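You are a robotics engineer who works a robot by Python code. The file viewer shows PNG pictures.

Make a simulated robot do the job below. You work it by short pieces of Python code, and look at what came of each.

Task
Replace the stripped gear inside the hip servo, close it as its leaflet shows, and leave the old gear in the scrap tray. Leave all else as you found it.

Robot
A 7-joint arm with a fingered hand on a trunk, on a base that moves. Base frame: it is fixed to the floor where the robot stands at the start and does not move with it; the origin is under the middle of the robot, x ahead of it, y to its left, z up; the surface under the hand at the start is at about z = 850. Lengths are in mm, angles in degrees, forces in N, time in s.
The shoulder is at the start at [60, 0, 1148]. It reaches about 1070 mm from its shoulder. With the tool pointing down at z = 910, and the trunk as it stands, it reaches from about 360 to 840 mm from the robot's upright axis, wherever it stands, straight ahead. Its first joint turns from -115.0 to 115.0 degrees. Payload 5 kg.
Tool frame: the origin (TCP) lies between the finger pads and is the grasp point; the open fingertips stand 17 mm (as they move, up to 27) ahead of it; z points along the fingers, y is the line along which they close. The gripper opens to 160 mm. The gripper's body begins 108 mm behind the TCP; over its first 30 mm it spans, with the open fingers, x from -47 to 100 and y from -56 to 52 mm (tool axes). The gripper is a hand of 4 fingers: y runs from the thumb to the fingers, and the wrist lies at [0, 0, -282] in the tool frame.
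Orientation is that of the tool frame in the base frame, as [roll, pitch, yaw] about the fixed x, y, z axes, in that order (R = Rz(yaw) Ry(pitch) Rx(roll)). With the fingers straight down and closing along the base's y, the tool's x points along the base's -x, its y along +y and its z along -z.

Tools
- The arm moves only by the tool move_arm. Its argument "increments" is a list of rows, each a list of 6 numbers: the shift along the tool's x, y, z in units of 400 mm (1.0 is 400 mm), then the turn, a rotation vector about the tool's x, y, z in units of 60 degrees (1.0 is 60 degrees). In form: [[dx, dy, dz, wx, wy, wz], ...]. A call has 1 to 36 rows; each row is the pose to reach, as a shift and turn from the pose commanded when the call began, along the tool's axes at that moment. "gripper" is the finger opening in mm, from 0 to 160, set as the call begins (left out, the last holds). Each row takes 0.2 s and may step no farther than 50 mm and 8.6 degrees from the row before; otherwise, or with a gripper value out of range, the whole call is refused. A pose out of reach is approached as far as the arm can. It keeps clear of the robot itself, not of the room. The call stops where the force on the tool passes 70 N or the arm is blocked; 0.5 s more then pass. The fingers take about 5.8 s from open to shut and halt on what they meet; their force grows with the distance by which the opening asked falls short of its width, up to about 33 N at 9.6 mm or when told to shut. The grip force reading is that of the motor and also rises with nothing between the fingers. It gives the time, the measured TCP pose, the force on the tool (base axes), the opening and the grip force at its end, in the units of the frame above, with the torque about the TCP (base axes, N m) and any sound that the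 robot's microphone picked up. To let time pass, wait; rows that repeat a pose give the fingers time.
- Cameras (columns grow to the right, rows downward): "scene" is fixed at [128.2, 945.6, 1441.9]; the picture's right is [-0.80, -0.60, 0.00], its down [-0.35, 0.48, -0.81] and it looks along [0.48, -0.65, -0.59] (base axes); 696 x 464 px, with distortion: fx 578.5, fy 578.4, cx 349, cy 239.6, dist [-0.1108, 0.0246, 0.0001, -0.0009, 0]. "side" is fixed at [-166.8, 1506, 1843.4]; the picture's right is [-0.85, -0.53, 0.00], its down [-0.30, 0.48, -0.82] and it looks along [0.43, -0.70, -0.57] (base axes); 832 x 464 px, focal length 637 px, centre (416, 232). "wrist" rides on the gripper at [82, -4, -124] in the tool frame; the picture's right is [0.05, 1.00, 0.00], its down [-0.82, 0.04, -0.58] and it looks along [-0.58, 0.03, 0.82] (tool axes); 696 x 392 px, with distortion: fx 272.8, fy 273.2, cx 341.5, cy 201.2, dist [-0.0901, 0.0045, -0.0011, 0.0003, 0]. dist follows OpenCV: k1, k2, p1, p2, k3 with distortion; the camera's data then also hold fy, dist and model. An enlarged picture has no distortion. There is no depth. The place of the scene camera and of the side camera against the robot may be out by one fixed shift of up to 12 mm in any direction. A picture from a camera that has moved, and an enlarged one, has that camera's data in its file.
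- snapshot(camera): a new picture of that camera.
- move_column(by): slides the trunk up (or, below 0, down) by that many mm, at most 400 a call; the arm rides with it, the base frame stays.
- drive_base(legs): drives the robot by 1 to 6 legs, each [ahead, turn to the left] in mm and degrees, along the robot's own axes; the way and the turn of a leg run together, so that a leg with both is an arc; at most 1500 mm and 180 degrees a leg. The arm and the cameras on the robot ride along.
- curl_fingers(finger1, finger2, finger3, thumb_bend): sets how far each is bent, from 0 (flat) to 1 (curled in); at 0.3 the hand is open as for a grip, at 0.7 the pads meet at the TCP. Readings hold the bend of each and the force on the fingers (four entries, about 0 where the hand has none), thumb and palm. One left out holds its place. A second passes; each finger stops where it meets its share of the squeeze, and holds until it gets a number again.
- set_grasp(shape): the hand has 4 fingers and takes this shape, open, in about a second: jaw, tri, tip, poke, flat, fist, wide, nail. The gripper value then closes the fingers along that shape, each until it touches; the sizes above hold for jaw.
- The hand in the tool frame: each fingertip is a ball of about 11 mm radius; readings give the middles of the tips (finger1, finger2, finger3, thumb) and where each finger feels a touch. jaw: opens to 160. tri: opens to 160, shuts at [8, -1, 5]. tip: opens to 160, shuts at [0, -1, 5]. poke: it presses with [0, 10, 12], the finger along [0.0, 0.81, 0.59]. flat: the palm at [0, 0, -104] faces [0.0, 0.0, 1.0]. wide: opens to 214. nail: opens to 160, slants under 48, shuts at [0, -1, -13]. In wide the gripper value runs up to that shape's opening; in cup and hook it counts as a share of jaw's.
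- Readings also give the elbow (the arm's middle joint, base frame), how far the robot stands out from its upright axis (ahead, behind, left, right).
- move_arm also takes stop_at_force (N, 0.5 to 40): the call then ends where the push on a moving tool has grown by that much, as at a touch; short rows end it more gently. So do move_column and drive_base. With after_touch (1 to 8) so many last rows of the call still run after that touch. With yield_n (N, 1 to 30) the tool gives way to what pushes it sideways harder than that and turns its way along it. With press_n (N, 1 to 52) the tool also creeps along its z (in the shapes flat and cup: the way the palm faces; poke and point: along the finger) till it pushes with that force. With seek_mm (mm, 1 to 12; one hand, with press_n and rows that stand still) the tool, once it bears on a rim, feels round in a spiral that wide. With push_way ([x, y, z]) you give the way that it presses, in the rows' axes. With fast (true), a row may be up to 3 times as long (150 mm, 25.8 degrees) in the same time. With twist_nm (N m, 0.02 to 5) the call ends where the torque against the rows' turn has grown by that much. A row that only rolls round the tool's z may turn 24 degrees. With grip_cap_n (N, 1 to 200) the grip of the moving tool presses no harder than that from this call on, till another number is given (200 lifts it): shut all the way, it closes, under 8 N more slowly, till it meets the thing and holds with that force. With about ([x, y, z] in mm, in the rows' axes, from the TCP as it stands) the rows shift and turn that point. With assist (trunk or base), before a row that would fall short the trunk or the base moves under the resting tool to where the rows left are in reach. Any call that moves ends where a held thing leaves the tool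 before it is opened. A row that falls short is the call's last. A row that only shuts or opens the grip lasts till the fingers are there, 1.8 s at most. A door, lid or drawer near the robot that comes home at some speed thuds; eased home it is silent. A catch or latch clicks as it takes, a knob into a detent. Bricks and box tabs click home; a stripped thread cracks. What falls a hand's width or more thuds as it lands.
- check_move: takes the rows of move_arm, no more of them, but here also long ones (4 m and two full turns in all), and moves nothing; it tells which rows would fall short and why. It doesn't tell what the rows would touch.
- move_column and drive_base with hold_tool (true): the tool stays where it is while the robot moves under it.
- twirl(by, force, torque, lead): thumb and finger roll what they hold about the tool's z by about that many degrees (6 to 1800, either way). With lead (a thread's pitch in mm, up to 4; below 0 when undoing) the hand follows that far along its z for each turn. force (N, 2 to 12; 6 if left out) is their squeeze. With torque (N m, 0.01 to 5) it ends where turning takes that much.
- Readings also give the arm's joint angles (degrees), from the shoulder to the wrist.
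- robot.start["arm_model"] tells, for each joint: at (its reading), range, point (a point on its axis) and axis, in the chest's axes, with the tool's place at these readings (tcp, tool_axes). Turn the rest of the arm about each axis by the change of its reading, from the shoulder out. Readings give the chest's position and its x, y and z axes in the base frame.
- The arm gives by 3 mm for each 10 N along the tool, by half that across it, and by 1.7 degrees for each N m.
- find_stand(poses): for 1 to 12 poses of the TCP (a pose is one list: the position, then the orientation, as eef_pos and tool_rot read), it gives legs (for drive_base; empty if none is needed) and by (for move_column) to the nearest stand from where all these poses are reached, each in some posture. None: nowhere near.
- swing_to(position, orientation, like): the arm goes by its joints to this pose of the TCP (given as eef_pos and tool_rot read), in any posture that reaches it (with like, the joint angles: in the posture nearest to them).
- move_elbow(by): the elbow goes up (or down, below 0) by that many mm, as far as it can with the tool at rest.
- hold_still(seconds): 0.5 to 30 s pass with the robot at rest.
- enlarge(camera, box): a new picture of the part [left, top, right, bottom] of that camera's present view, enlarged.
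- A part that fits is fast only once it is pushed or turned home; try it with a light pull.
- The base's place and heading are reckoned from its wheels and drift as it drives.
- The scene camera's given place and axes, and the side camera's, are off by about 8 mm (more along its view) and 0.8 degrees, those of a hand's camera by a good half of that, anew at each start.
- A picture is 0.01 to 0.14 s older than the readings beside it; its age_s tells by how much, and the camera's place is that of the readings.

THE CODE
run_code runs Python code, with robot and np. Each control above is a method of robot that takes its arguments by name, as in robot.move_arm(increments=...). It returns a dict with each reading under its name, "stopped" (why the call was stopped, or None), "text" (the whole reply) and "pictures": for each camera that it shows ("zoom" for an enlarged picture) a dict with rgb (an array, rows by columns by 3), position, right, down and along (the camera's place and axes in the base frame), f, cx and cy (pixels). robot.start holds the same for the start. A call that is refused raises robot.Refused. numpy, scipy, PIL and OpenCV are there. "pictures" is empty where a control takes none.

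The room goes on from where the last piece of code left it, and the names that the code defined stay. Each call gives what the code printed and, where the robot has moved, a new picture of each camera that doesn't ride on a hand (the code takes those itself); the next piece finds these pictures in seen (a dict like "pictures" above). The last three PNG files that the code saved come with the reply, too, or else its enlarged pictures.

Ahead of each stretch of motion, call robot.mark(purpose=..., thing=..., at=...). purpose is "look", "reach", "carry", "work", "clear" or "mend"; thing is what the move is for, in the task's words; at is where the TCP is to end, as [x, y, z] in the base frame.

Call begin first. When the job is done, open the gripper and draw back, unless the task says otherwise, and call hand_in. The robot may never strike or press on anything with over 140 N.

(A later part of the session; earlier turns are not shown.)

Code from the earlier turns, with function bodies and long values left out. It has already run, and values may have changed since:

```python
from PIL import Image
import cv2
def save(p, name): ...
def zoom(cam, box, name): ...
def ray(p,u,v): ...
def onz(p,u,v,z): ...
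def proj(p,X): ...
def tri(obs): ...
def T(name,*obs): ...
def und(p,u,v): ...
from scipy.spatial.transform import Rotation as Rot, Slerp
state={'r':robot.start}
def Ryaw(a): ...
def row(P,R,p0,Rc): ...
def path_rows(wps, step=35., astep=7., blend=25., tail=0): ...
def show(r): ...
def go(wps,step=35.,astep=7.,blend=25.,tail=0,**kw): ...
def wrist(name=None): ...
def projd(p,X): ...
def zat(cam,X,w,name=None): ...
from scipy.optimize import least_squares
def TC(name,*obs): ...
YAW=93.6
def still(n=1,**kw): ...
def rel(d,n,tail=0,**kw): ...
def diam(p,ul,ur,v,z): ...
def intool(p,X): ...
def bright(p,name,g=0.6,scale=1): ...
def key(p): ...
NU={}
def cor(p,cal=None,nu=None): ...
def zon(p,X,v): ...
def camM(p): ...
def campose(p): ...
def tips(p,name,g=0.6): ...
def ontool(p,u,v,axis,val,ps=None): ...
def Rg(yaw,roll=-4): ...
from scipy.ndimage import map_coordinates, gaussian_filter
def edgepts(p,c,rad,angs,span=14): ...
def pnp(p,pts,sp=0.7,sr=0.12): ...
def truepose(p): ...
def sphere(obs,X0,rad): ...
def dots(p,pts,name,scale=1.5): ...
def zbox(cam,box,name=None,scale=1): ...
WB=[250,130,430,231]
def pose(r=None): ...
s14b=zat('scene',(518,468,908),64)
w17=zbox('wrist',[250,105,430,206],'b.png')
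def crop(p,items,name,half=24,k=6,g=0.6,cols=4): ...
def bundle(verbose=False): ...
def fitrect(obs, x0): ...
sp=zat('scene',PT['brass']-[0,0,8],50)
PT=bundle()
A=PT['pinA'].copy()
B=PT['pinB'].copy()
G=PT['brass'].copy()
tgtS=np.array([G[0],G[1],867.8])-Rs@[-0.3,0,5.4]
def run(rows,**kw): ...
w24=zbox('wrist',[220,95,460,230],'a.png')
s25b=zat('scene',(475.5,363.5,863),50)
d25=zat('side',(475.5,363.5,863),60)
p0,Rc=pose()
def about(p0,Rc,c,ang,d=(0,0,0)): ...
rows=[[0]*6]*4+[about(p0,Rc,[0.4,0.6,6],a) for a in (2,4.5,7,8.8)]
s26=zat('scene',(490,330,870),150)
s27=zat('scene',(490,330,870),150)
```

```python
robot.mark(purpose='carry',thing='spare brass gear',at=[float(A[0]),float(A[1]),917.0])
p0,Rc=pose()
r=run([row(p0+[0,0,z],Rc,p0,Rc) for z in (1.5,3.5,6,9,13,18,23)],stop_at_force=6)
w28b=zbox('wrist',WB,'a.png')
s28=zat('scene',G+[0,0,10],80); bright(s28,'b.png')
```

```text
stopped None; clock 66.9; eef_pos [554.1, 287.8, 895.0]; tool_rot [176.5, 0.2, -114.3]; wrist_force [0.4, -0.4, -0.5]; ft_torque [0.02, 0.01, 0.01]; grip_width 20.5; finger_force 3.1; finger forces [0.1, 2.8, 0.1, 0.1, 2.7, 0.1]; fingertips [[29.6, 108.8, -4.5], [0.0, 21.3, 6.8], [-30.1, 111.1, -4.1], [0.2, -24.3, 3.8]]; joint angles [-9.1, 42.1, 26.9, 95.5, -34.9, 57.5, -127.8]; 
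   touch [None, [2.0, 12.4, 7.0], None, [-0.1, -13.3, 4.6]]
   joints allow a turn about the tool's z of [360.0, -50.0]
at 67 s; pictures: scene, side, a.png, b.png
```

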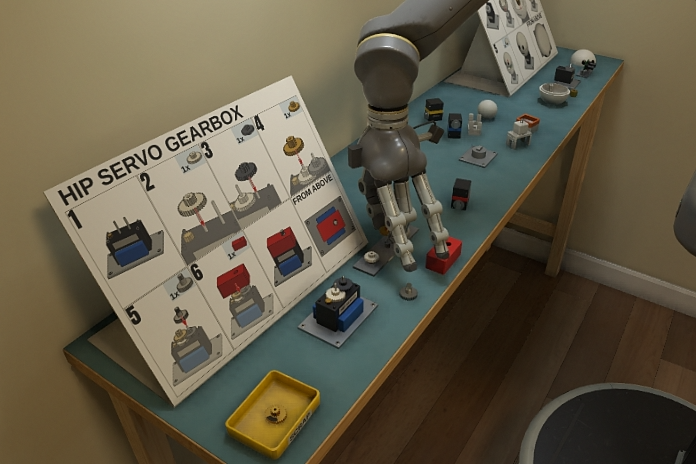

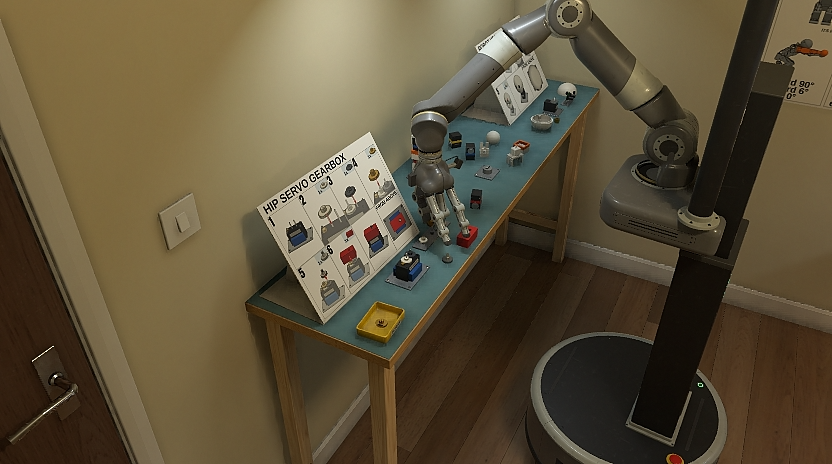

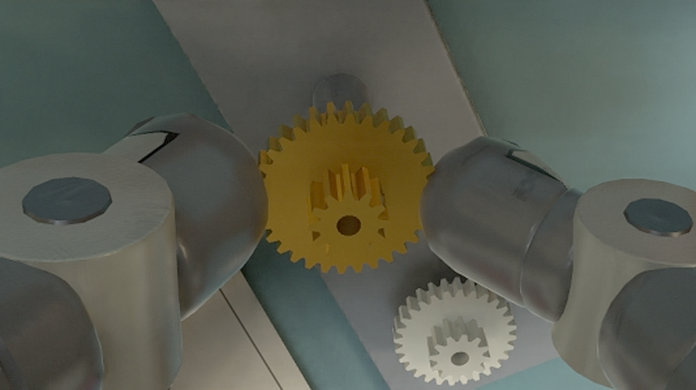

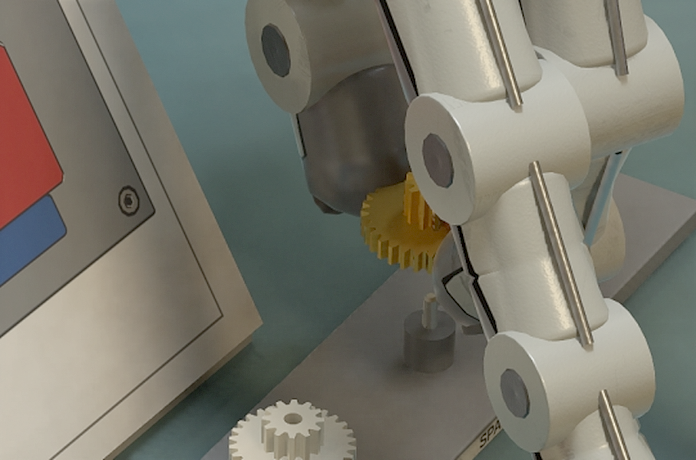

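```python
p0,Rc=pose()
Rt=Rg(YAW,-3.5); hov=np.array([A[0],A[1],926.0])-Rt@[0.5,0,11]
r=go([(p0+[-6,10,62],Rg(70,-3.5)),(hov+[0,0,22],Rt),(hov,Rt)],step=22,blend=[40,11])
print(pose()[0],hov)
w29b=zbox('wrist',WB,'a.png')
w29=zbox('wrist',[250,85,430,186],'c.png')
s29=zat('scene',A+[0,0,3],64); bright(s29,'b.png',scale=1.5)
```

```text
14 rows
stopped None; clock 70.2; eef_pos [518.7, 475.5, 938.0]; tool_rot [176.5, -0.1, -86.5]; wrist_force [-0.5, -0.3, 0.8]; ft_torque [-0.01, 0.02, 0.0]; grip_width 21.3; finger_force 4.1; finger forces [0.0, 3.9, 0.0, 0.0, 4.1, 0.0]; fingertips [[29.8, 104.1, 0.1], [0.0, 21.3, 6.8], [-30.5, 110.1, -2.5], [0.2, -24.3, 3.8]]; joint angles [-27.0, 51.6, 31.4, 72.2, -45.8, 77.4, -146.0]; 
   touch [None, [2.2, 12.3, 7.6], None, [0.5, -12.8, 5.0]]
   joints allow a turn about the tool's z of [360.0, -30.0]
[518.4 476.3 938.1] [518.  475.4 937. ]
at 70 s; pictures: scene, side, a.png, c.png, b.png
```

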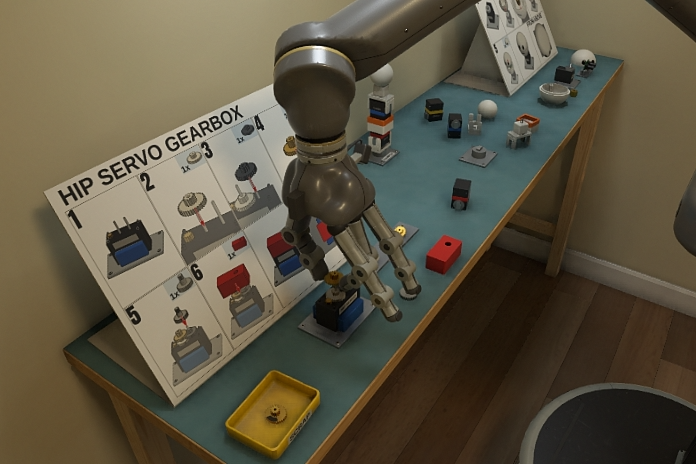

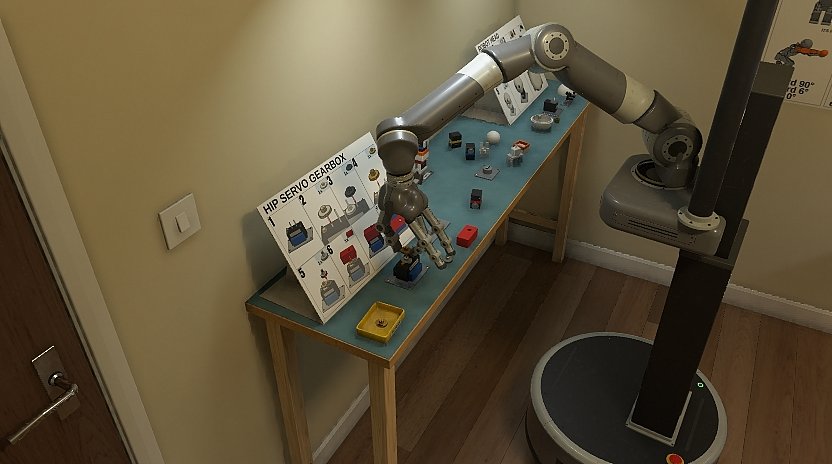

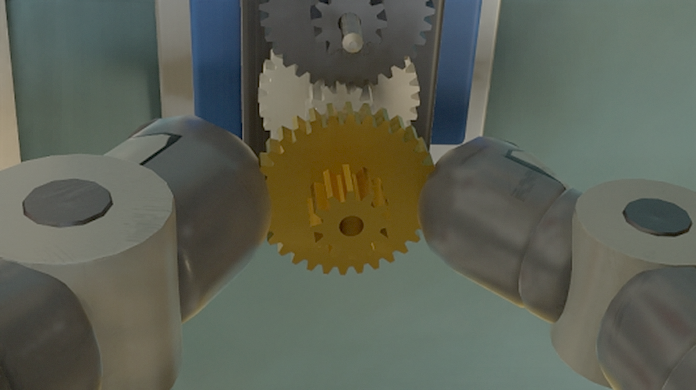

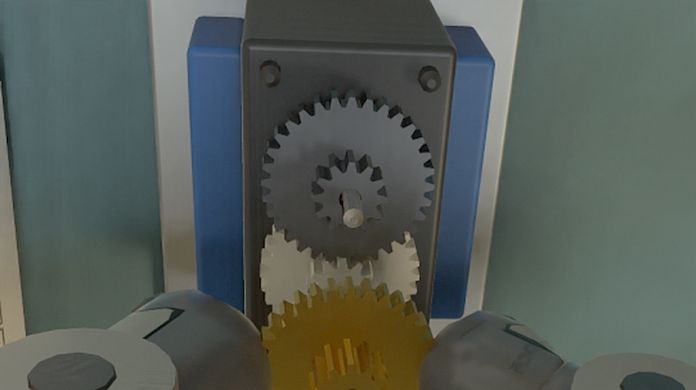

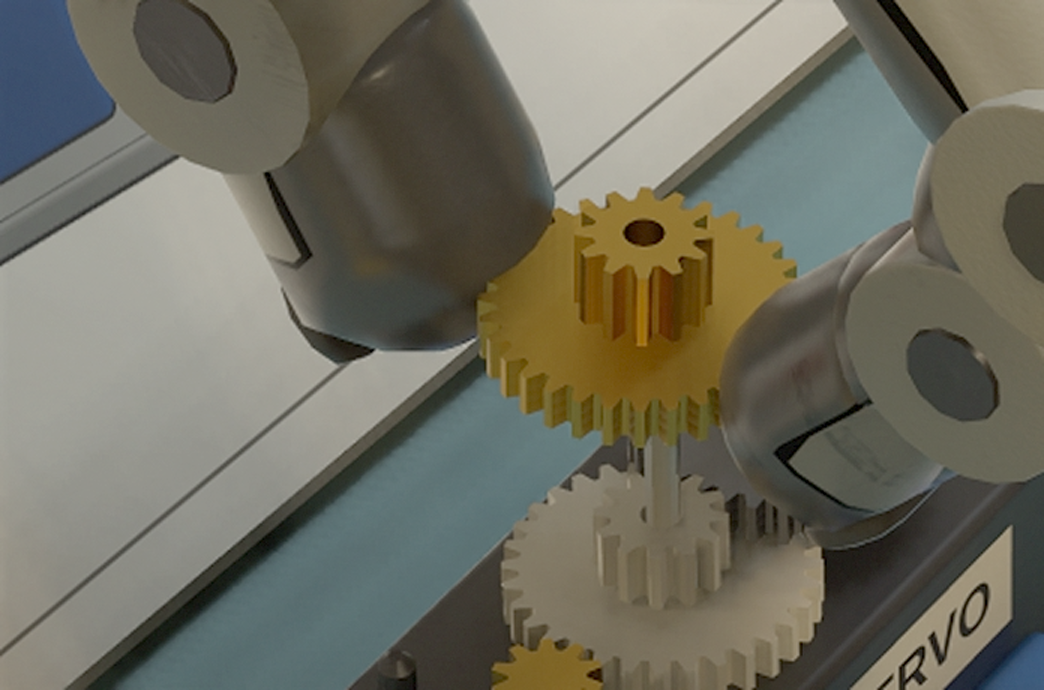

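```python
w29c=zbox('wrist',[250,50,430,151]); 
print({k:proj(cor(w29c),PT[k]) for k in ('S1','S2','d3','d4')})
bright(w29c,'a.png')
crop(w29,[(270,76),(430,81),(353,218)],'b.png',k=5)
def polar(p,C,r,n=1440):
    q=cor(p);a=np.linspace(0,2*np.pi,n,endpoint=False)
    uv=np.array([proj(q,C+r*np.array([np.cos(t),np.sin(t),0])) for t in a])
    im=p['rgb'].astype(float);y=(im[...,0]-im[...,2])/(im.sum(2)+1)
    return map_coordinates(y,[uv[:,1],uv[:,0]],order=1)
for r_ in (12,12.5,13,13.5,14,14.5):
    y=polar(w24,np.array([G[0],G[1],866.4]),r_);F=np.abs(np.fft.rfft(y-y.mean()));print(r_,np.argmax(F[10:])+10,round(F[10:].max(),1),round(y.mean(),3))
def ell(p,c,rad,span=5):
    pts=edgepts(p,c,rad,np.arange(0,360,10),span);e=cv2.fitEllipse(pts.astype(np.float32));return e,pts
e1,q1=ell(w29b,(351,225.5),11.5,3.5);e2,q2=ell(s29,(429,154.5),11,4);print(e1,e2)
crop(w29b,[e1[0]],'c1.png',k=8);crop(s29,[e2[0]],'c2.png',k=8)
Image.fromarray(np.hstack([np.array(Image.open(f)) for f in ('c1.png','c2.png')])).save('c.png')
import os;os.remove('c1.png');os.remove('c2.png')
```

```text
{'S1': array([177.5,  30.2]), 'S2': array([502.4,  45.4]), 'd3': array([430.6, 209.9]), 'd4': array([274.2, 205.4])}
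12 32 13.5 0.468
12.5 31 22.6 0.47
13 31 38.7 0.437
13.5 31 41.9 0.364
14 32 44.6 0.259
14.5 37 29.8 0.139
((350.9705505371094, 225.6138153076172), (20.17919921875, 24.53675079345703), 80.05038452148438) ((428.9647521972656, 154.71588134765625), (17.88385009765625, 27.419599533081055), 89.9878158569336)
at 70 s; pictures: a.png, b.png, c.png
```

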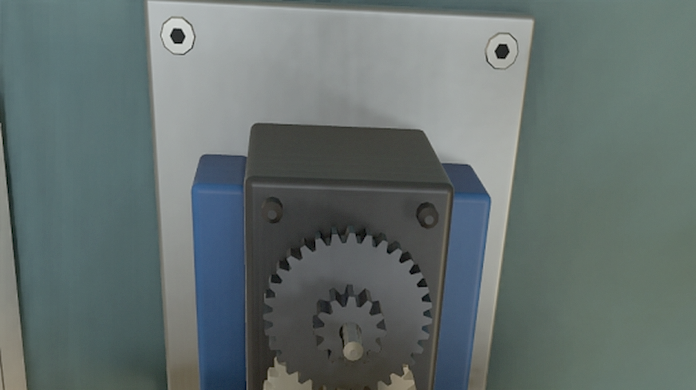

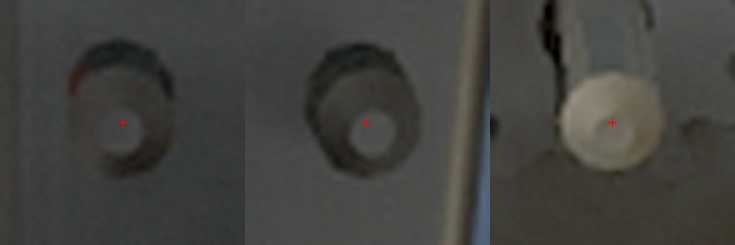

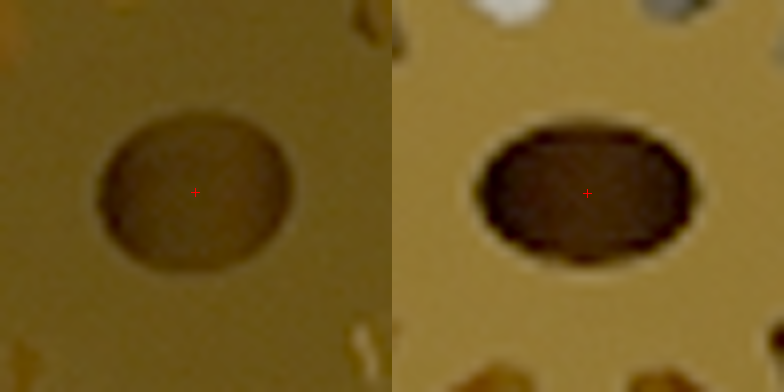

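```python
def pnp2(obs,sp=0.8,sr=0.12):
    k=key(obs[0][0])
    assert all(key(o[0])==k for o in obs)
    def f(n): return np.r_[np.concatenate([(proj(cor(p,nu={k:n}),PT[a])-[u,v])/0.6 for p,a,u,v in obs]),n/[sp,sp,sp,sr,sr,sr]]
    s=least_squares(f,np.zeros(6));NU[k]=s.x;print('pnp',np.round(s.x,2).tolist(),np.round(s.fun[:-6]*0.6,1))
print(key(w29)==key(w29c),key(w29)==key(w29b))
pnp2([(w29,'d4',269.8,77.8),(w29,'d3',431.2,83),(w29,'pinB',353.3,219.4),(w29c,'S1',177.5,35.7),(w29c,'S2',502,51)])
np.set_printoptions(precision=2,suppress=True)
H=TC('hole top',(w29b,*e1[0]),(s29,*e2[0]));print(H-A)
def rect(p,C,half=18,res=0.06):
    q=cor(p);g=np.arange(-half,half,res);X,Y=np.meshgrid(g,-g)
    Q=np.stack([C[0]+X,C[1]+Y,C[2]+0*X],-1)-q['position']
    a=Q@q['along'];u=q['cx']+q['f']*(Q@q['right'])/a;v=q['cy']+q['f']*(Q@q['down'])/a
    return cv2.remap((255*(p['rgb']/255.)**0.6).astype(np.uint8),u.astype(np.float32),v.astype(np.float32),cv2.INTER_CUBIC)
def rectshow(items,name,rads=(13.9,)):
    ims=[]
    for p,C in items:
        im=rect(p,np.array(C,float),16,0.07);n=im.shape[0]
        for r_ in rads: cv2.circle(im,(int(16/0.07*16),)*2,int(r_/0.07*16),(255,0,0),1,cv2.LINE_AA,4)
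        ims.append(im)
    Image.fromarray(np.hstack(ims)).save(name)
rectshow([(w24,[G[0],G[1],866.5]),(sp,[G[0],G[1],866.5])],'a.png')
rectshow([(w29b,H-[0,0,8.03]),(s29,H-[0,0,8.03])],'b.png')
rectshow([(w17,[A[0],A[1],910.3]),(s14b,[A[0],A[1],910.3])],'c.png')
```

```text
True True
pnp [-0.28, -1.13, -0.48, 0.13, -0.13, 0.05] [ 0.8 -0.8 -0.  -1.2 -0.   1.  -0.6  0.5 -0.2  0.6]
hole top [517.67 475.78 938.53] [0.1 0.1]
[ 0.35  0.97 18.73]
at 70 s; pictures: a.png, b.png, c.png
```

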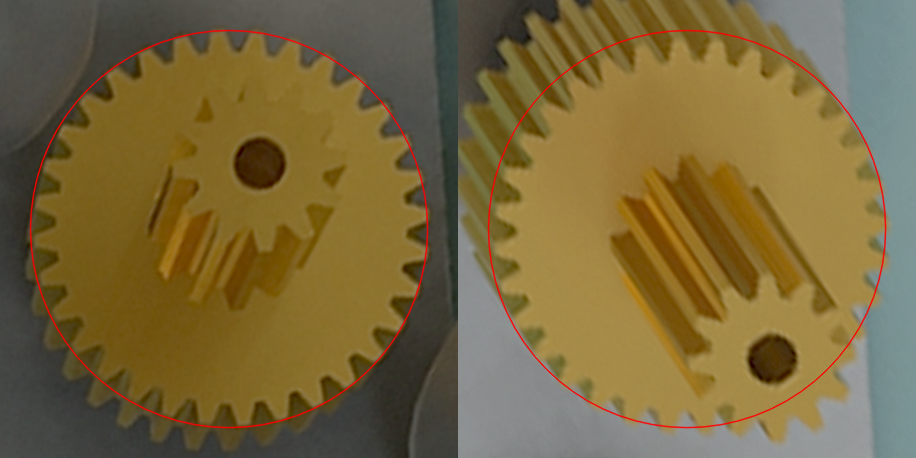

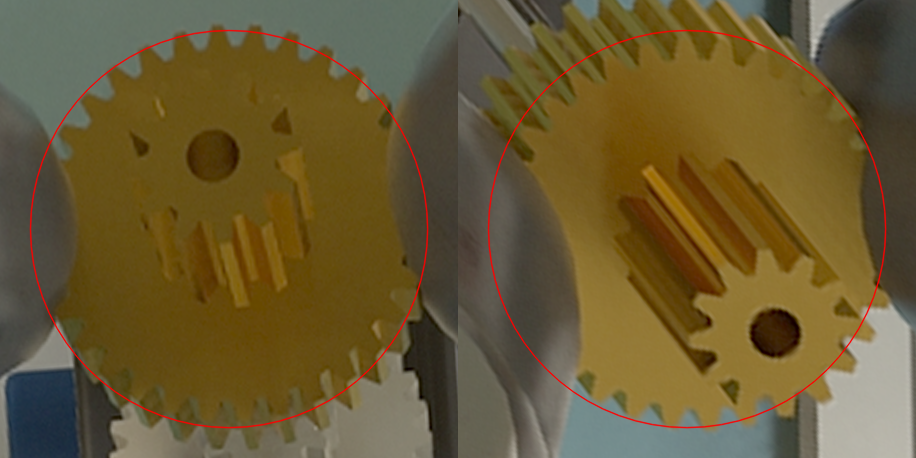

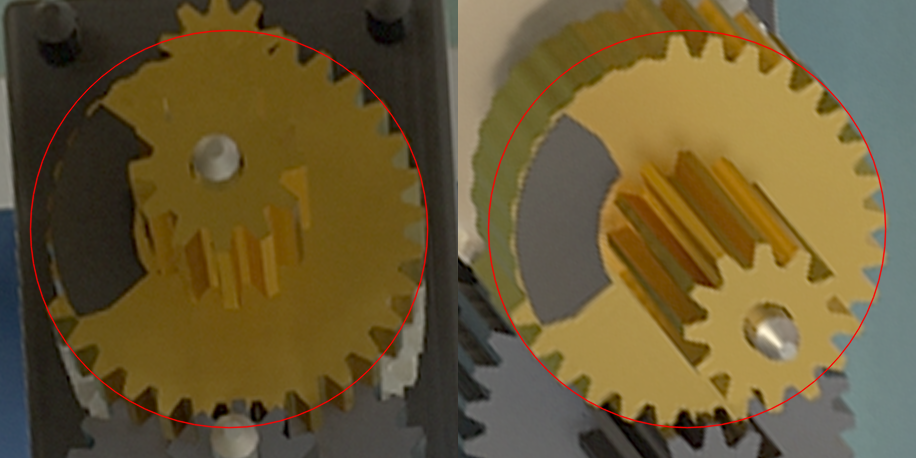

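```python
def adj(d,rv=(0,0,0),C=None,n=3,tail=0,**kw):
    p0,Rc=pose();C=p0 if C is None else np.array(C,float);rows=[]
    for k in range(n):
        s=(k+1)/n;E=Rot.from_rotvec(np.array(rv,float)*s,degrees=True).as_matrix()
        rows.append(row(C+E@(p0-C)+np.array(d,float)*s,E@Rc,p0,Rc))
    return run(rows+[rows[-1]]*tail,**kw)
r=adj([-0.4,-1.3,-4.7],rv=(-1.2,0,0),C=H-[0,0,12],n=3)
TEMPL={'d4':(w29,269.8,77.8),'d3':(w29,431.2,83),'pinB':(w29,353.3,219.4),'S1':(w29c,177.5,35.7),'S2':(w29c,502,51)}
def track(p,name,half=13,search=22,guess=None,templ=None):
    tp,tu,tv=templ or TEMPL[name]
    g=lambda q:cv2.GaussianBlur(((q['rgb']/255.)**0.6).mean(2).astype(np.float32),(0,0),0.8)
    u,v=proj(cor(p),PT[name]) if guess is None else guess
    sc=1.
    if name in PT:
        qa,qb=cor(p),cor(tp);sc=(qa['f']/((PT[name]-qa['position'])@qa['along']))/(qb['f']/((PT[name]-qb['position'])@qb['along']))
    gg=np.arange(-half,half+1,dtype=np.float32)/np.float32(sc);X,Y=np.meshgrid(gg+np.float32(tu),gg+np.float32(tv))
    t=cv2.remap(g(tp),X,Y,cv2.INTER_CUBIC)
    S=half+search;u,v=round(u),round(v)
    im=cv2.getRectSubPix(g(p),(2*S+1,2*S+1),(float(u),float(v)))
    m=cv2.matchTemplate(im,t,cv2.TM_CCOEFF_NORMED);m2=cv2.resize(m,None,fx=10,fy=10,interpolation=cv2.INTER_CUBIC)
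    j,i=np.unravel_index(m2.argmax(),m2.shape)
    return u+(i+.5)/10-.5-search,v+(j+.5)/10-.5-search,m.max()
def locate(names=('d4','d3','pinB','S1','S2')):
    P,R=pose();w=zat('wrist',(PT['d3']+PT['d4'])/2+[0,0,0],180);w2=zat('wrist',(PT['S1']+PT['S2'])/2,180);obs=[]
    for p in (w,w2): p['pose']=campose(p)
    for n in names:
        p=w2 if n[0]=='S' else w
        u,v,s=track(p,n);print(n,round(u,1),round(v,1),round(float(s),2),end='; ')
        if s>0.7: obs.append((p,n,u,v))
    pnp2(obs);P,R=truepose(w);print('true',P,Rot.from_matrix(R).as_euler('xyz',degrees=True));return P,R
def hole(Hg,tag='a.png'):
    w=zbox('wrist',WB);s=zat('scene',A+[0,0,3],64)
    u,v,sc=track(w,'h',half=18,guess=e1[0],templ=(w29b,*e1[0]));u2,v2,sc2=track(s,'h',half=20,guess=proj(cor(s),Hg),templ=(s29,*e2[0]))
    print(u,v,sc,u2,v2,sc2)
    Hh=TC('hole top',(w,u,v),(s,u2,v2));print('rel pin',Hh-A)
    rectshow([(w,Hh-[0,0,7.9]),(s,Hh-[0,0,7.9])],tag);return Hh,w,s
locate()
H,w30,s30=hole(H+[-0.4,-1,-4.7]);bright(s30,'b.png',scale=1.5)
```

```text
stopped None; clock 71.0; eef_pos [516.0, 476.3, 930.7]; tool_rot [176.6, -1.1, -86.1]; wrist_force [-0.1, 0.5, -0.4]; ft_torque [0.05, 0.0, -0.02]; grip_width 21.3; finger_force 4.8; finger forces [0.0, 4.0, 0.0, 0.0, 4.1, 0.1]; fingertips [[29.8, 104.1, 0.1], [0.0, 21.3, 6.8], [-30.5, 110.1, -2.5], [0.2, -24.3, 3.8]]; joint angles [-27.9, 52.3, 30.9, 71.5, -46.6, 78.1, -146.1]; 
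   touch [None, [2.3, 12.0, 7.3], None, [-0.1, -13.1, 5.4]]
   joints allow a turn about the tool's z of [360.0, -30.0]
d4 256.6 183.8 0.89; d3 419.4 190.4 0.98; pinB 340.4 327.2 0.98; S1 179.8 176.6 1.0; S2 498.6 194.0 0.99; pnp [-0.53, 0.17, -0.62, 0.21, -0.03, 0.07] [ 0.6 -0.5 -0.1 -1.3 -0.2  0.6 -0.5  0.7  0.2  0.7]
true [517.06 476.44 932.  ] [176.6   -0.92 -86.06]
351.15 225.55 0.9850116 431.85 194.95 0.9974827
hole top [516.9  476.32 932.7 ] [0.1 0.1]
rel pin [-0.42  1.51 12.9 ]
at 71 s; pictures: scene, side, a.png, b.png
```

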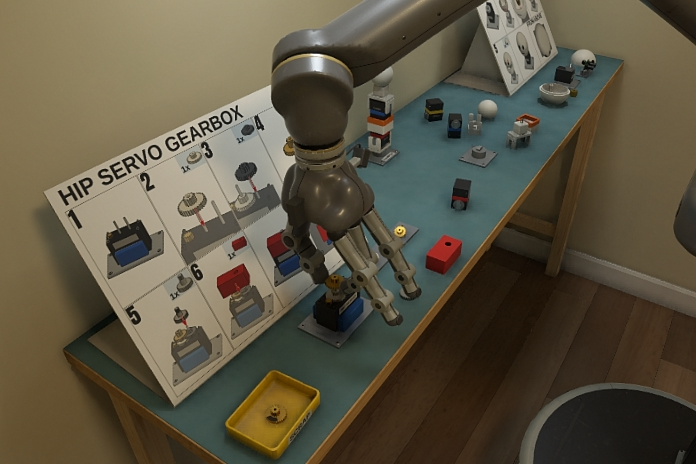

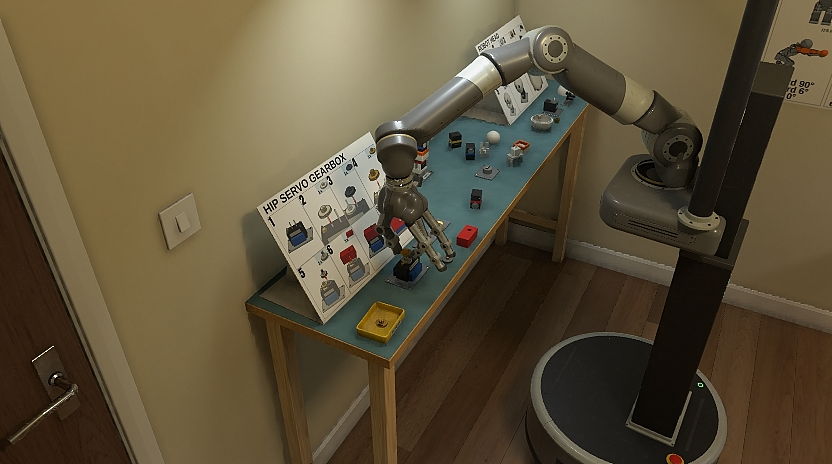

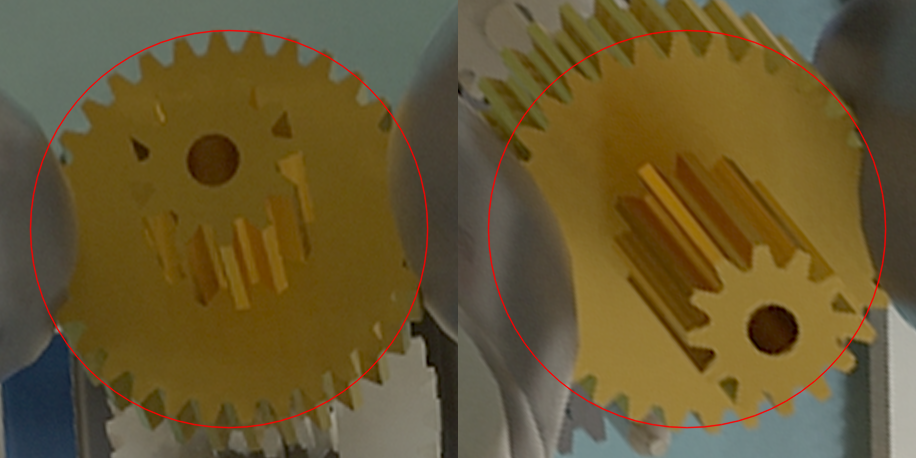

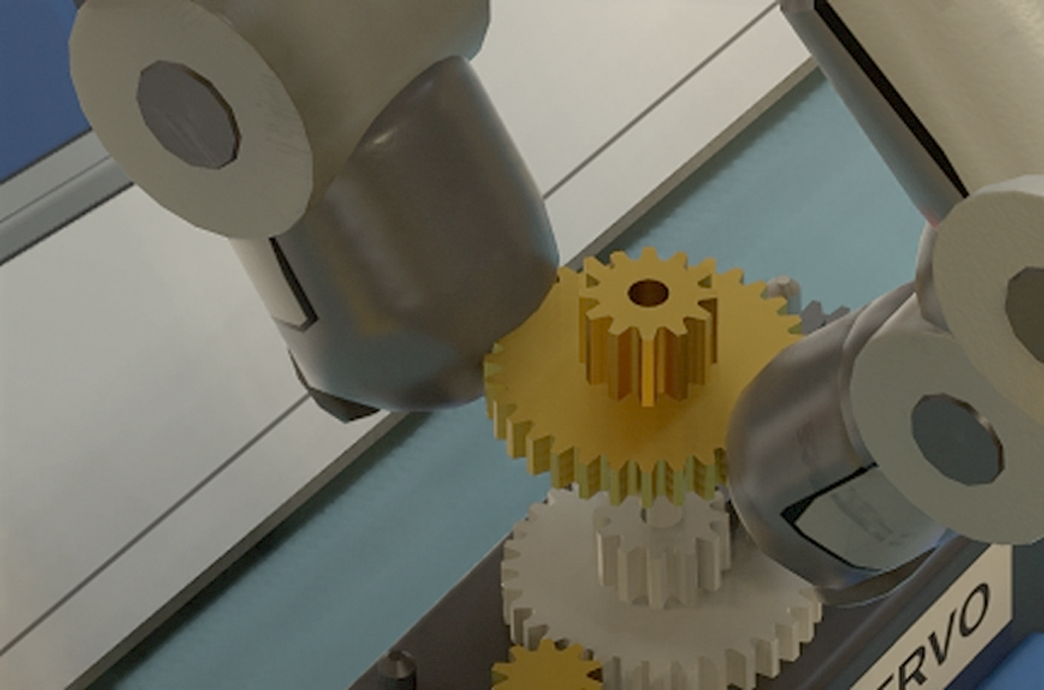

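```python
r=adj([0.42,-1.5,0.0],n=2)
locate()
H,w31,s31=hole(H+[0.4,-1.5,0]);bright(s31,'b.png',scale=1.5)
```

```text
stopped None; clock 71.5; eef_pos [517.0, 473.2, 930.8]; tool_rot [176.6, -1.1, -86.1]; wrist_force [0.0, 0.1, -0.9]; ft_torque [0.0, 0.01, -0.02]; grip_width 21.3; finger_force 4.2; finger forces [0.1, 4.0, 0.0, 0.0, 4.0, 0.1]; fingertips [[29.8, 104.1, 0.1], [0.0, 21.3, 6.8], [-30.5, 110.1, -2.5], [0.2, -24.3, 3.8]]; joint angles [-27.6, 52.1, 30.9, 71.9, -46.5, 77.7, -146.0]; 
   touch [None, [2.2, 12.5, 6.8], None, [0.7, -12.8, 5.5]]
   joints allow a turn about the tool's z of [360.0, -30.0]
d4 261.4 175.6 0.82; d3 424.4 182.2 0.97; pinB 344.6 319.4 0.98; S1 184.6 175.2 0.99; S2 503.6 192.4 0.99; pnp [-0.07, 1.08, 0.06, 0.13, -0.06, 0.04] [ 0.4 -0.4 -0.3 -1.2  0.1  0.9 -0.3  0.3  0.   0.6]
true [517.34 475.42 931.85] [176.63  -0.86 -86.02]
351.05 225.55 0.98872167 436.15 193.45 0.9931702
hole top [517.08 475.41 932.27] [0. 0.]
rel pin [-0.25  0.6  12.46]
at 72 s; pictures: scene, side, a.png, b.png
```

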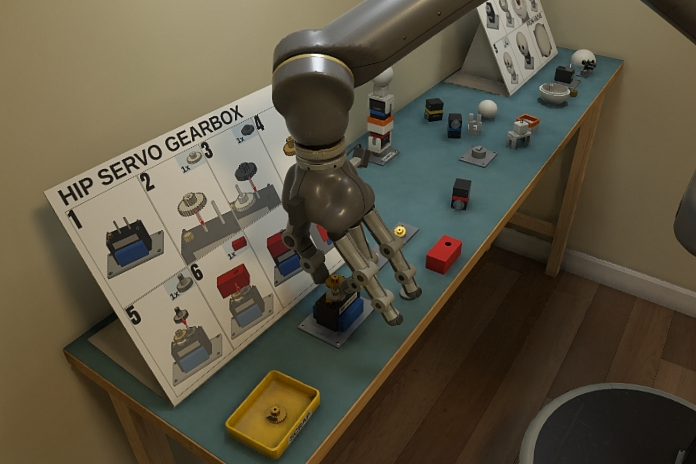

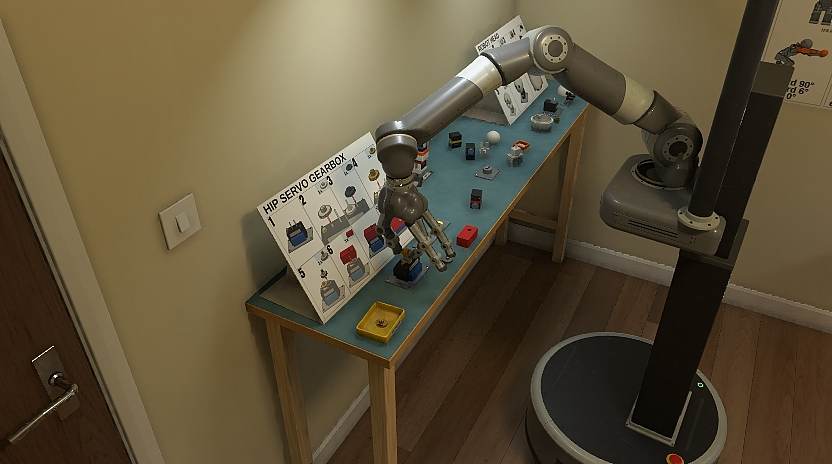

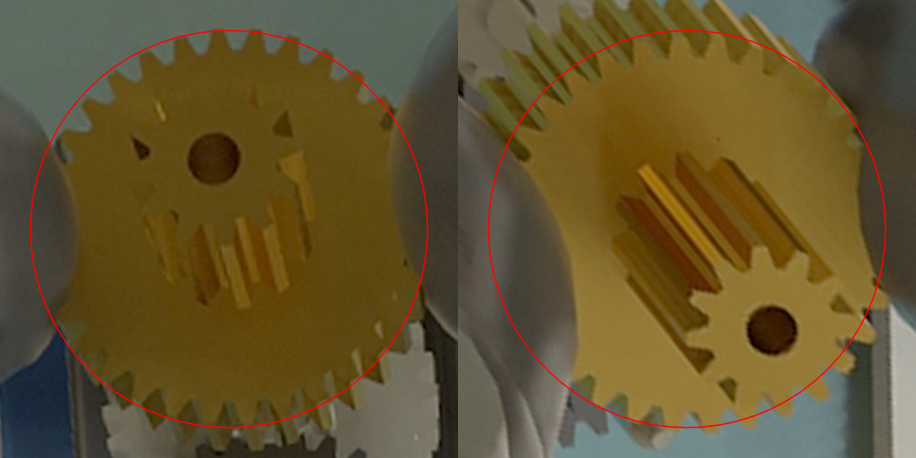

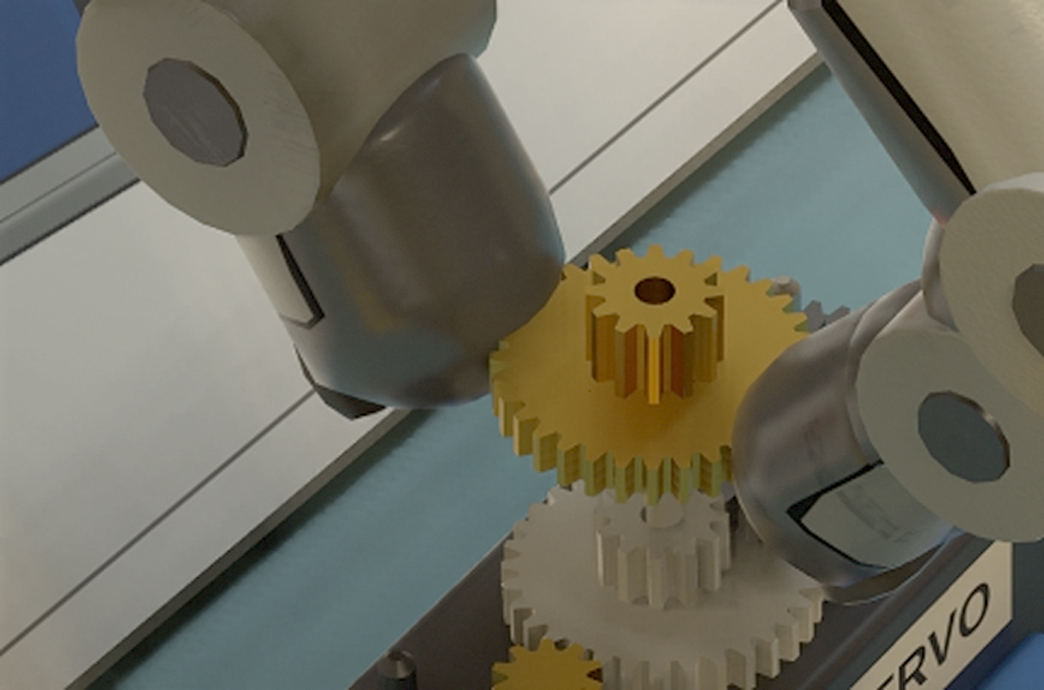

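```python
robot.mark(purpose='work',thing='spare brass gear',at=[float(A[0]),float(A[1]),917.5])
p0,Rc=pose()
r=run([row(p0+[0.25,-0.65,z],Rc,p0,Rc) for z in (-0.1,-0.8,-1.6,-2.6,-4,-5.5,-7)],stop_at_force=2.5)
locate()
H,w32,s32=hole(H+[0.2,-0.6,-7]);bright(s32,'b.png',scale=1.5)
rectshow([(w29,[B[0],B[1],911.0]),(w17,[B[0],B[1],911.0])],'c.png',rads=(5.6,))
```

```text
stopped None; clock 74.0; eef_pos [517.5, 473.0, 924.1]; tool_rot [176.6, -1.1, -86.1]; wrist_force [-1.0, 0.6, -0.5]; ft_torque [0.03, -0.01, 0.0]; grip_width 21.5; finger_force 4.3; finger forces [0.0, 5.1, 0.0, 0.0, 3.8, 0.0]; fingertips [[30.3, 102.4, 1.3], [1.0, 20.1, 5.1], [-30.1, 104.1, 0.0], [0.2, -24.3, 3.8]]; joint angles [-27.6, 52.6, 30.8, 72.2, -46.4, 76.9, -145.7]; 
   touch [None, [2.5, 12.0, 5.5], None, [-0.1, -14.4, 5.4]]
   joints allow a turn about the tool's z of [360.0, -30.0]
d4 254.0 181.4 0.79; d3 422.6 187.6 0.98; pinB 340.8 330.4 0.96; S1 174.4 176.0 0.99; S2 504.2 193.4 0.99; pnp [-0.43, 0.19, 0.57, 0.1, -0.08, -0.01] [ 0.7 -0.9  0.  -1.3 -0.2  1.4 -0.4  0.3 -0.2  0.7]
true [517.02 474.27 925.09] [176.61  -0.96 -86.  ]
347.05 227.55 0.94512093 440.15 227.35 0.9908176
hole top [517.35 474.45 925.86] [0. 0.]
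rel pin [ 0.02 -0.36  6.06]
at 74 s; pictures: scene, side, a.png, b.png, c.png
```

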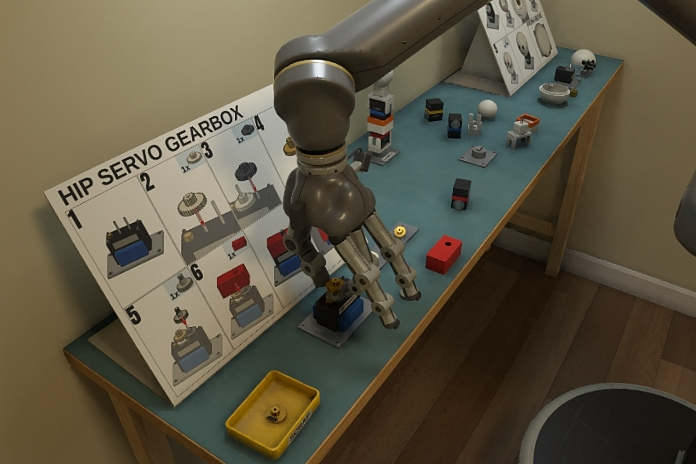

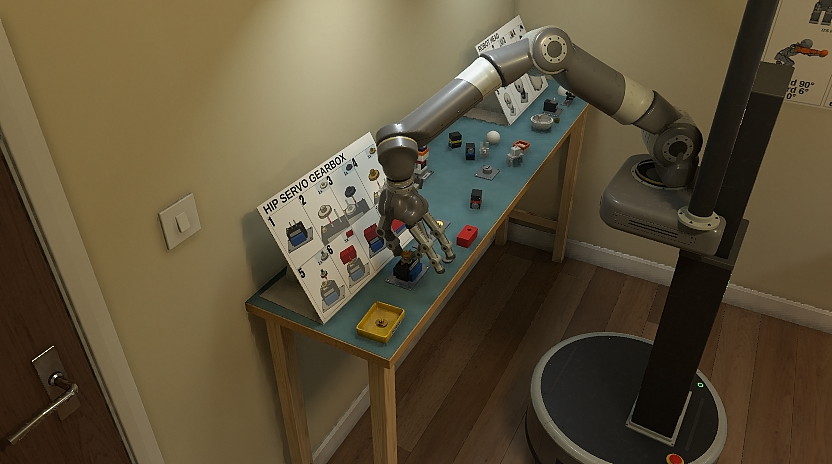

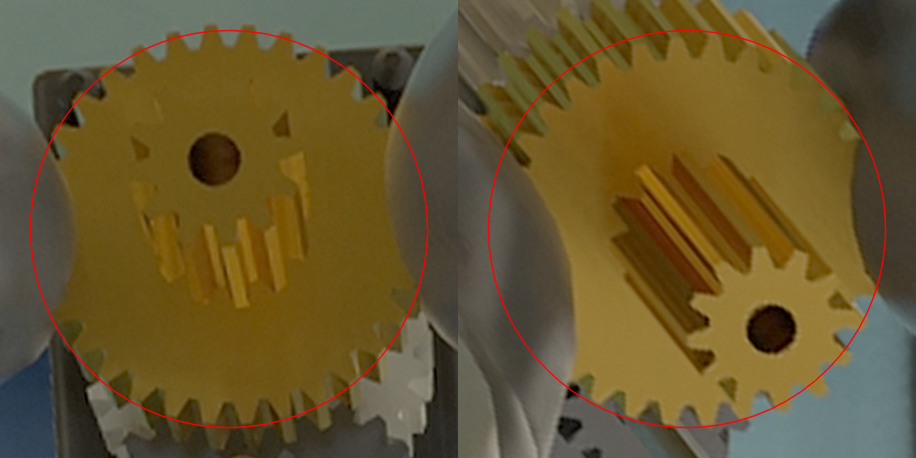

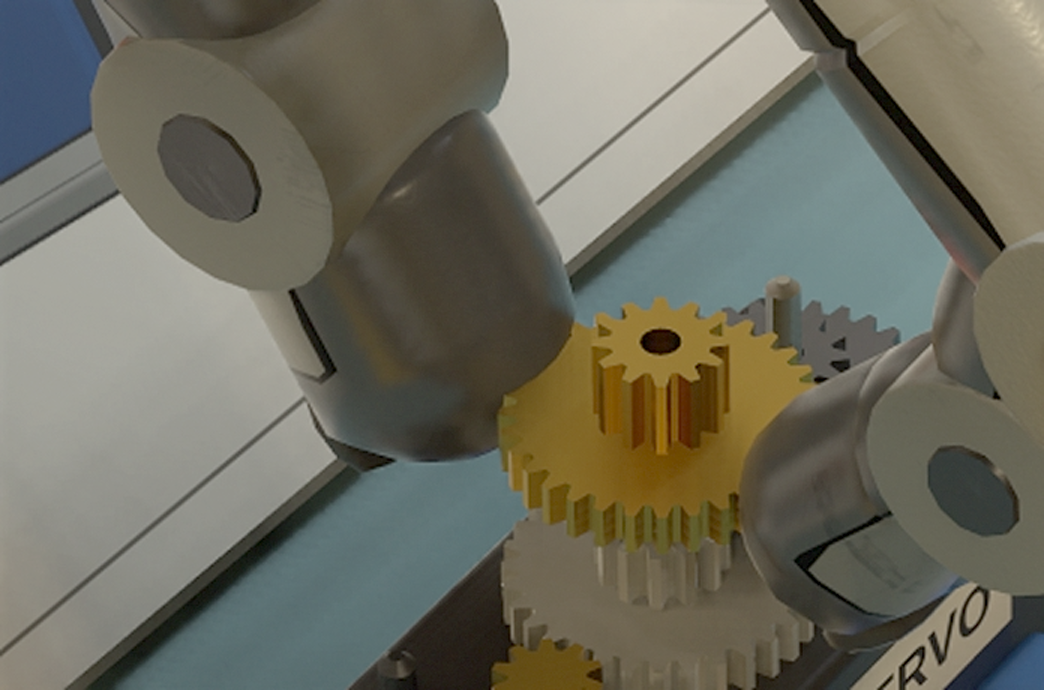

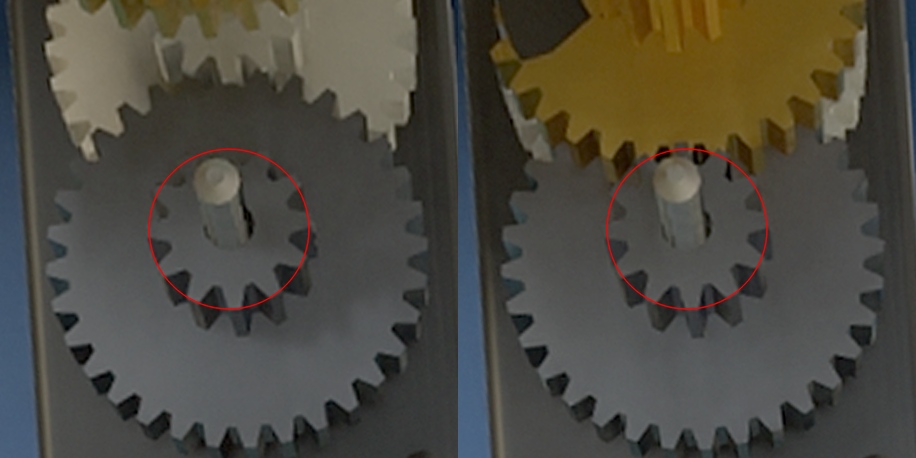

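```python
p0,Rc=pose()
r=run([row(p0+[0.35,0.35,z],Rc,p0,Rc) for z in (-1.5,-3,-4.5,-6,-7.2,-8.2,-9.2)],stop_at_force=3)
locate()
w33=zbox('wrist',WB,'a.png');s33=zat('scene',A+[0,0,3],64);bright(s33,'b.png',scale=1.5)
print({z:proj(cor(s33),[A[0],A[1],z])*1.5 for z in (918,919,920,922)})
```

```text
stopped None; clock 75.8; eef_pos [517.0, 472.8, 916.1]; tool_rot [176.6, -1.1, -86.1]; wrist_force [-2.0, 0.8, 2.0]; ft_torque [0.0, 0.05, 0.0]; grip_width 21.4; finger_force 4.1; finger forces [0.1, 5.4, 0.1, 0.1, 3.4, 0.0]; fingertips [[30.3, 102.4, 1.3], [-0.4, 20.8, 6.1], [-30.1, 104.1, 0.0], [0.2, -24.3, 3.8]]; joint angles [-27.5, 53.1, 30.7, 72.5, -46.4, 75.9, -145.2]; 
   touch [None, [0.6, 12.1, 5.8], None, [-0.8, -12.7, 5.1]]
   joints allow a turn about the tool's z of [360.0, -30.0]
d4 251.8 184.2 0.92; d3 428.6 190.4 0.98; pinB 343.2 342.0 0.91; S1 168.6 178.0 1.0; S2 512.2 195.4 0.99; pnp [-0.24, 0.01, -0.29, 0.16, -0.18, 0.03] [ 1.  -1.   0.1 -1.5 -0.2  1.4 -0.5  0.4 -0.6  0.8]
true [517.53 473.31 916.59] [176.64  -0.94 -86.03]
{918: array([660.02, 413.68]), 919: array([659.76, 404.76]), 920: array([659.51, 395.81]), 922: array([659.  , 377.89])}
at 76 s; pictures: scene, side, a.png, b.png
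```

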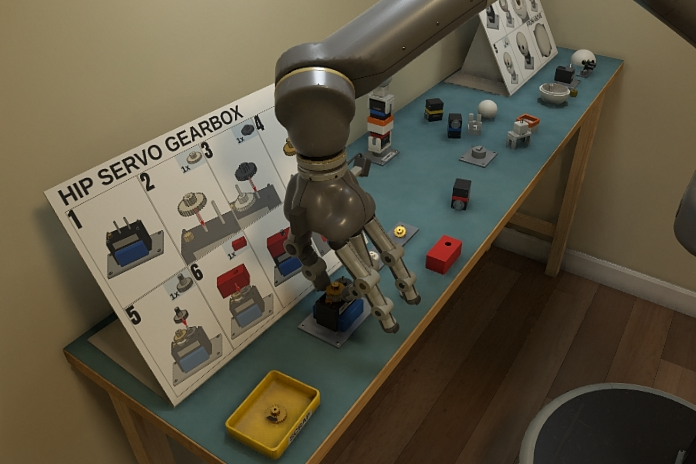

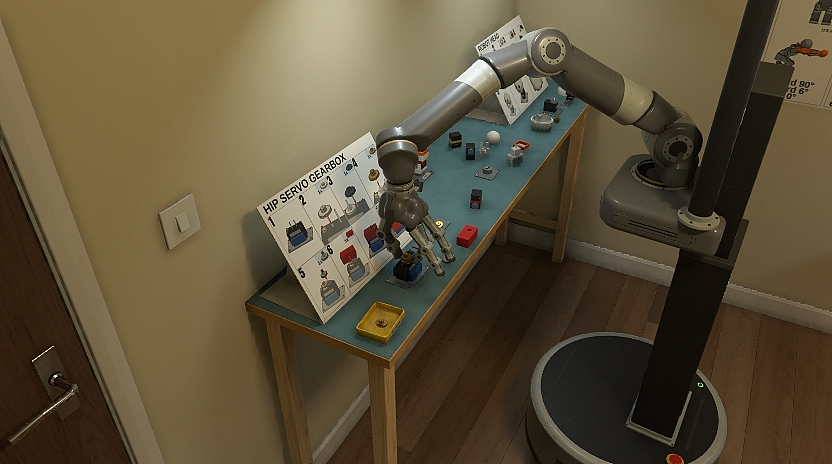

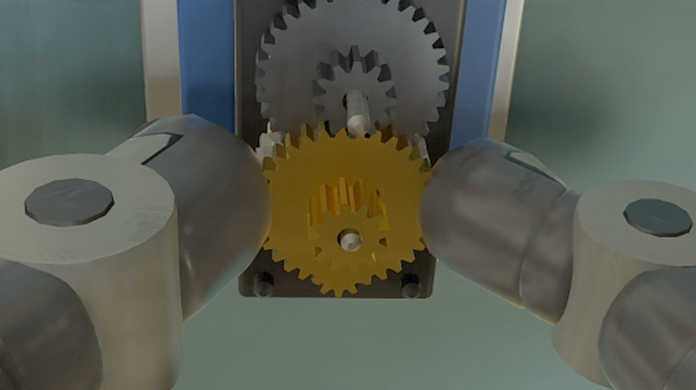

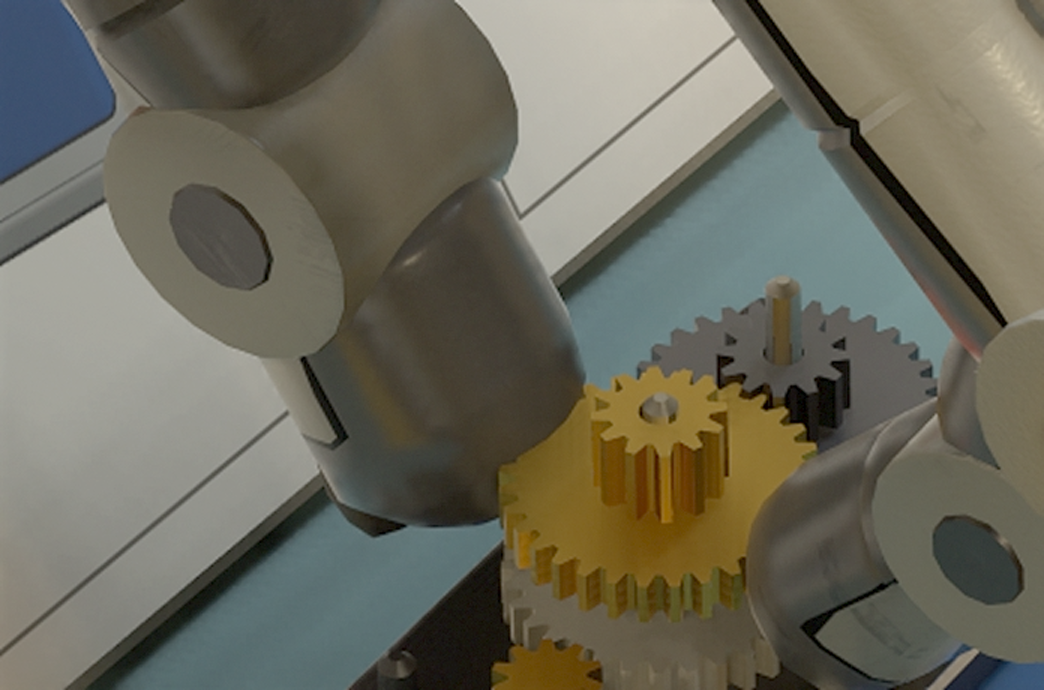

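```python
robot.mark(purpose='clear',thing='spare brass gear',at=[517.5,474,955])
r=still(1,gripper=34)
w34=zbox('wrist',WB,'a.png');s34=zat('scene',A+[0,0,3],64);bright(s34,'b.png',scale=1.5)
s34b=zat('scene',(463,365,863),64);bright(s34b,'c.png')
```

```text
stopped None; clock 77.5; eef_pos [517.9, 473.0, 914.0]; tool_rot [176.6, -1.1, -86.1]; wrist_force [-0.1, -0.4, 0.3]; ft_torque [0.04, 0.0, 0.0]; grip_width 32.6; finger_force 0.1; finger forces [0.1, 0.0, 0.0, 0.0, 0.0, 0.1]; fingertips [[30.3, 124.7, -14.7], [0.4, 27.4, 7.2], [-29.9, 124.7, -13.7], [0.1, -29.2, 3.8]]; joint angles [-27.6, 53.2, 30.7, 72.4, -46.4, 75.9, -145.2]; 
   mean force [-0.37, 0.17, 0.47]
   joints allow a turn about the tool's z of [360.0, -30.0]
at 78 s; pictures: scene, side, a.png, b.png, c.png
```

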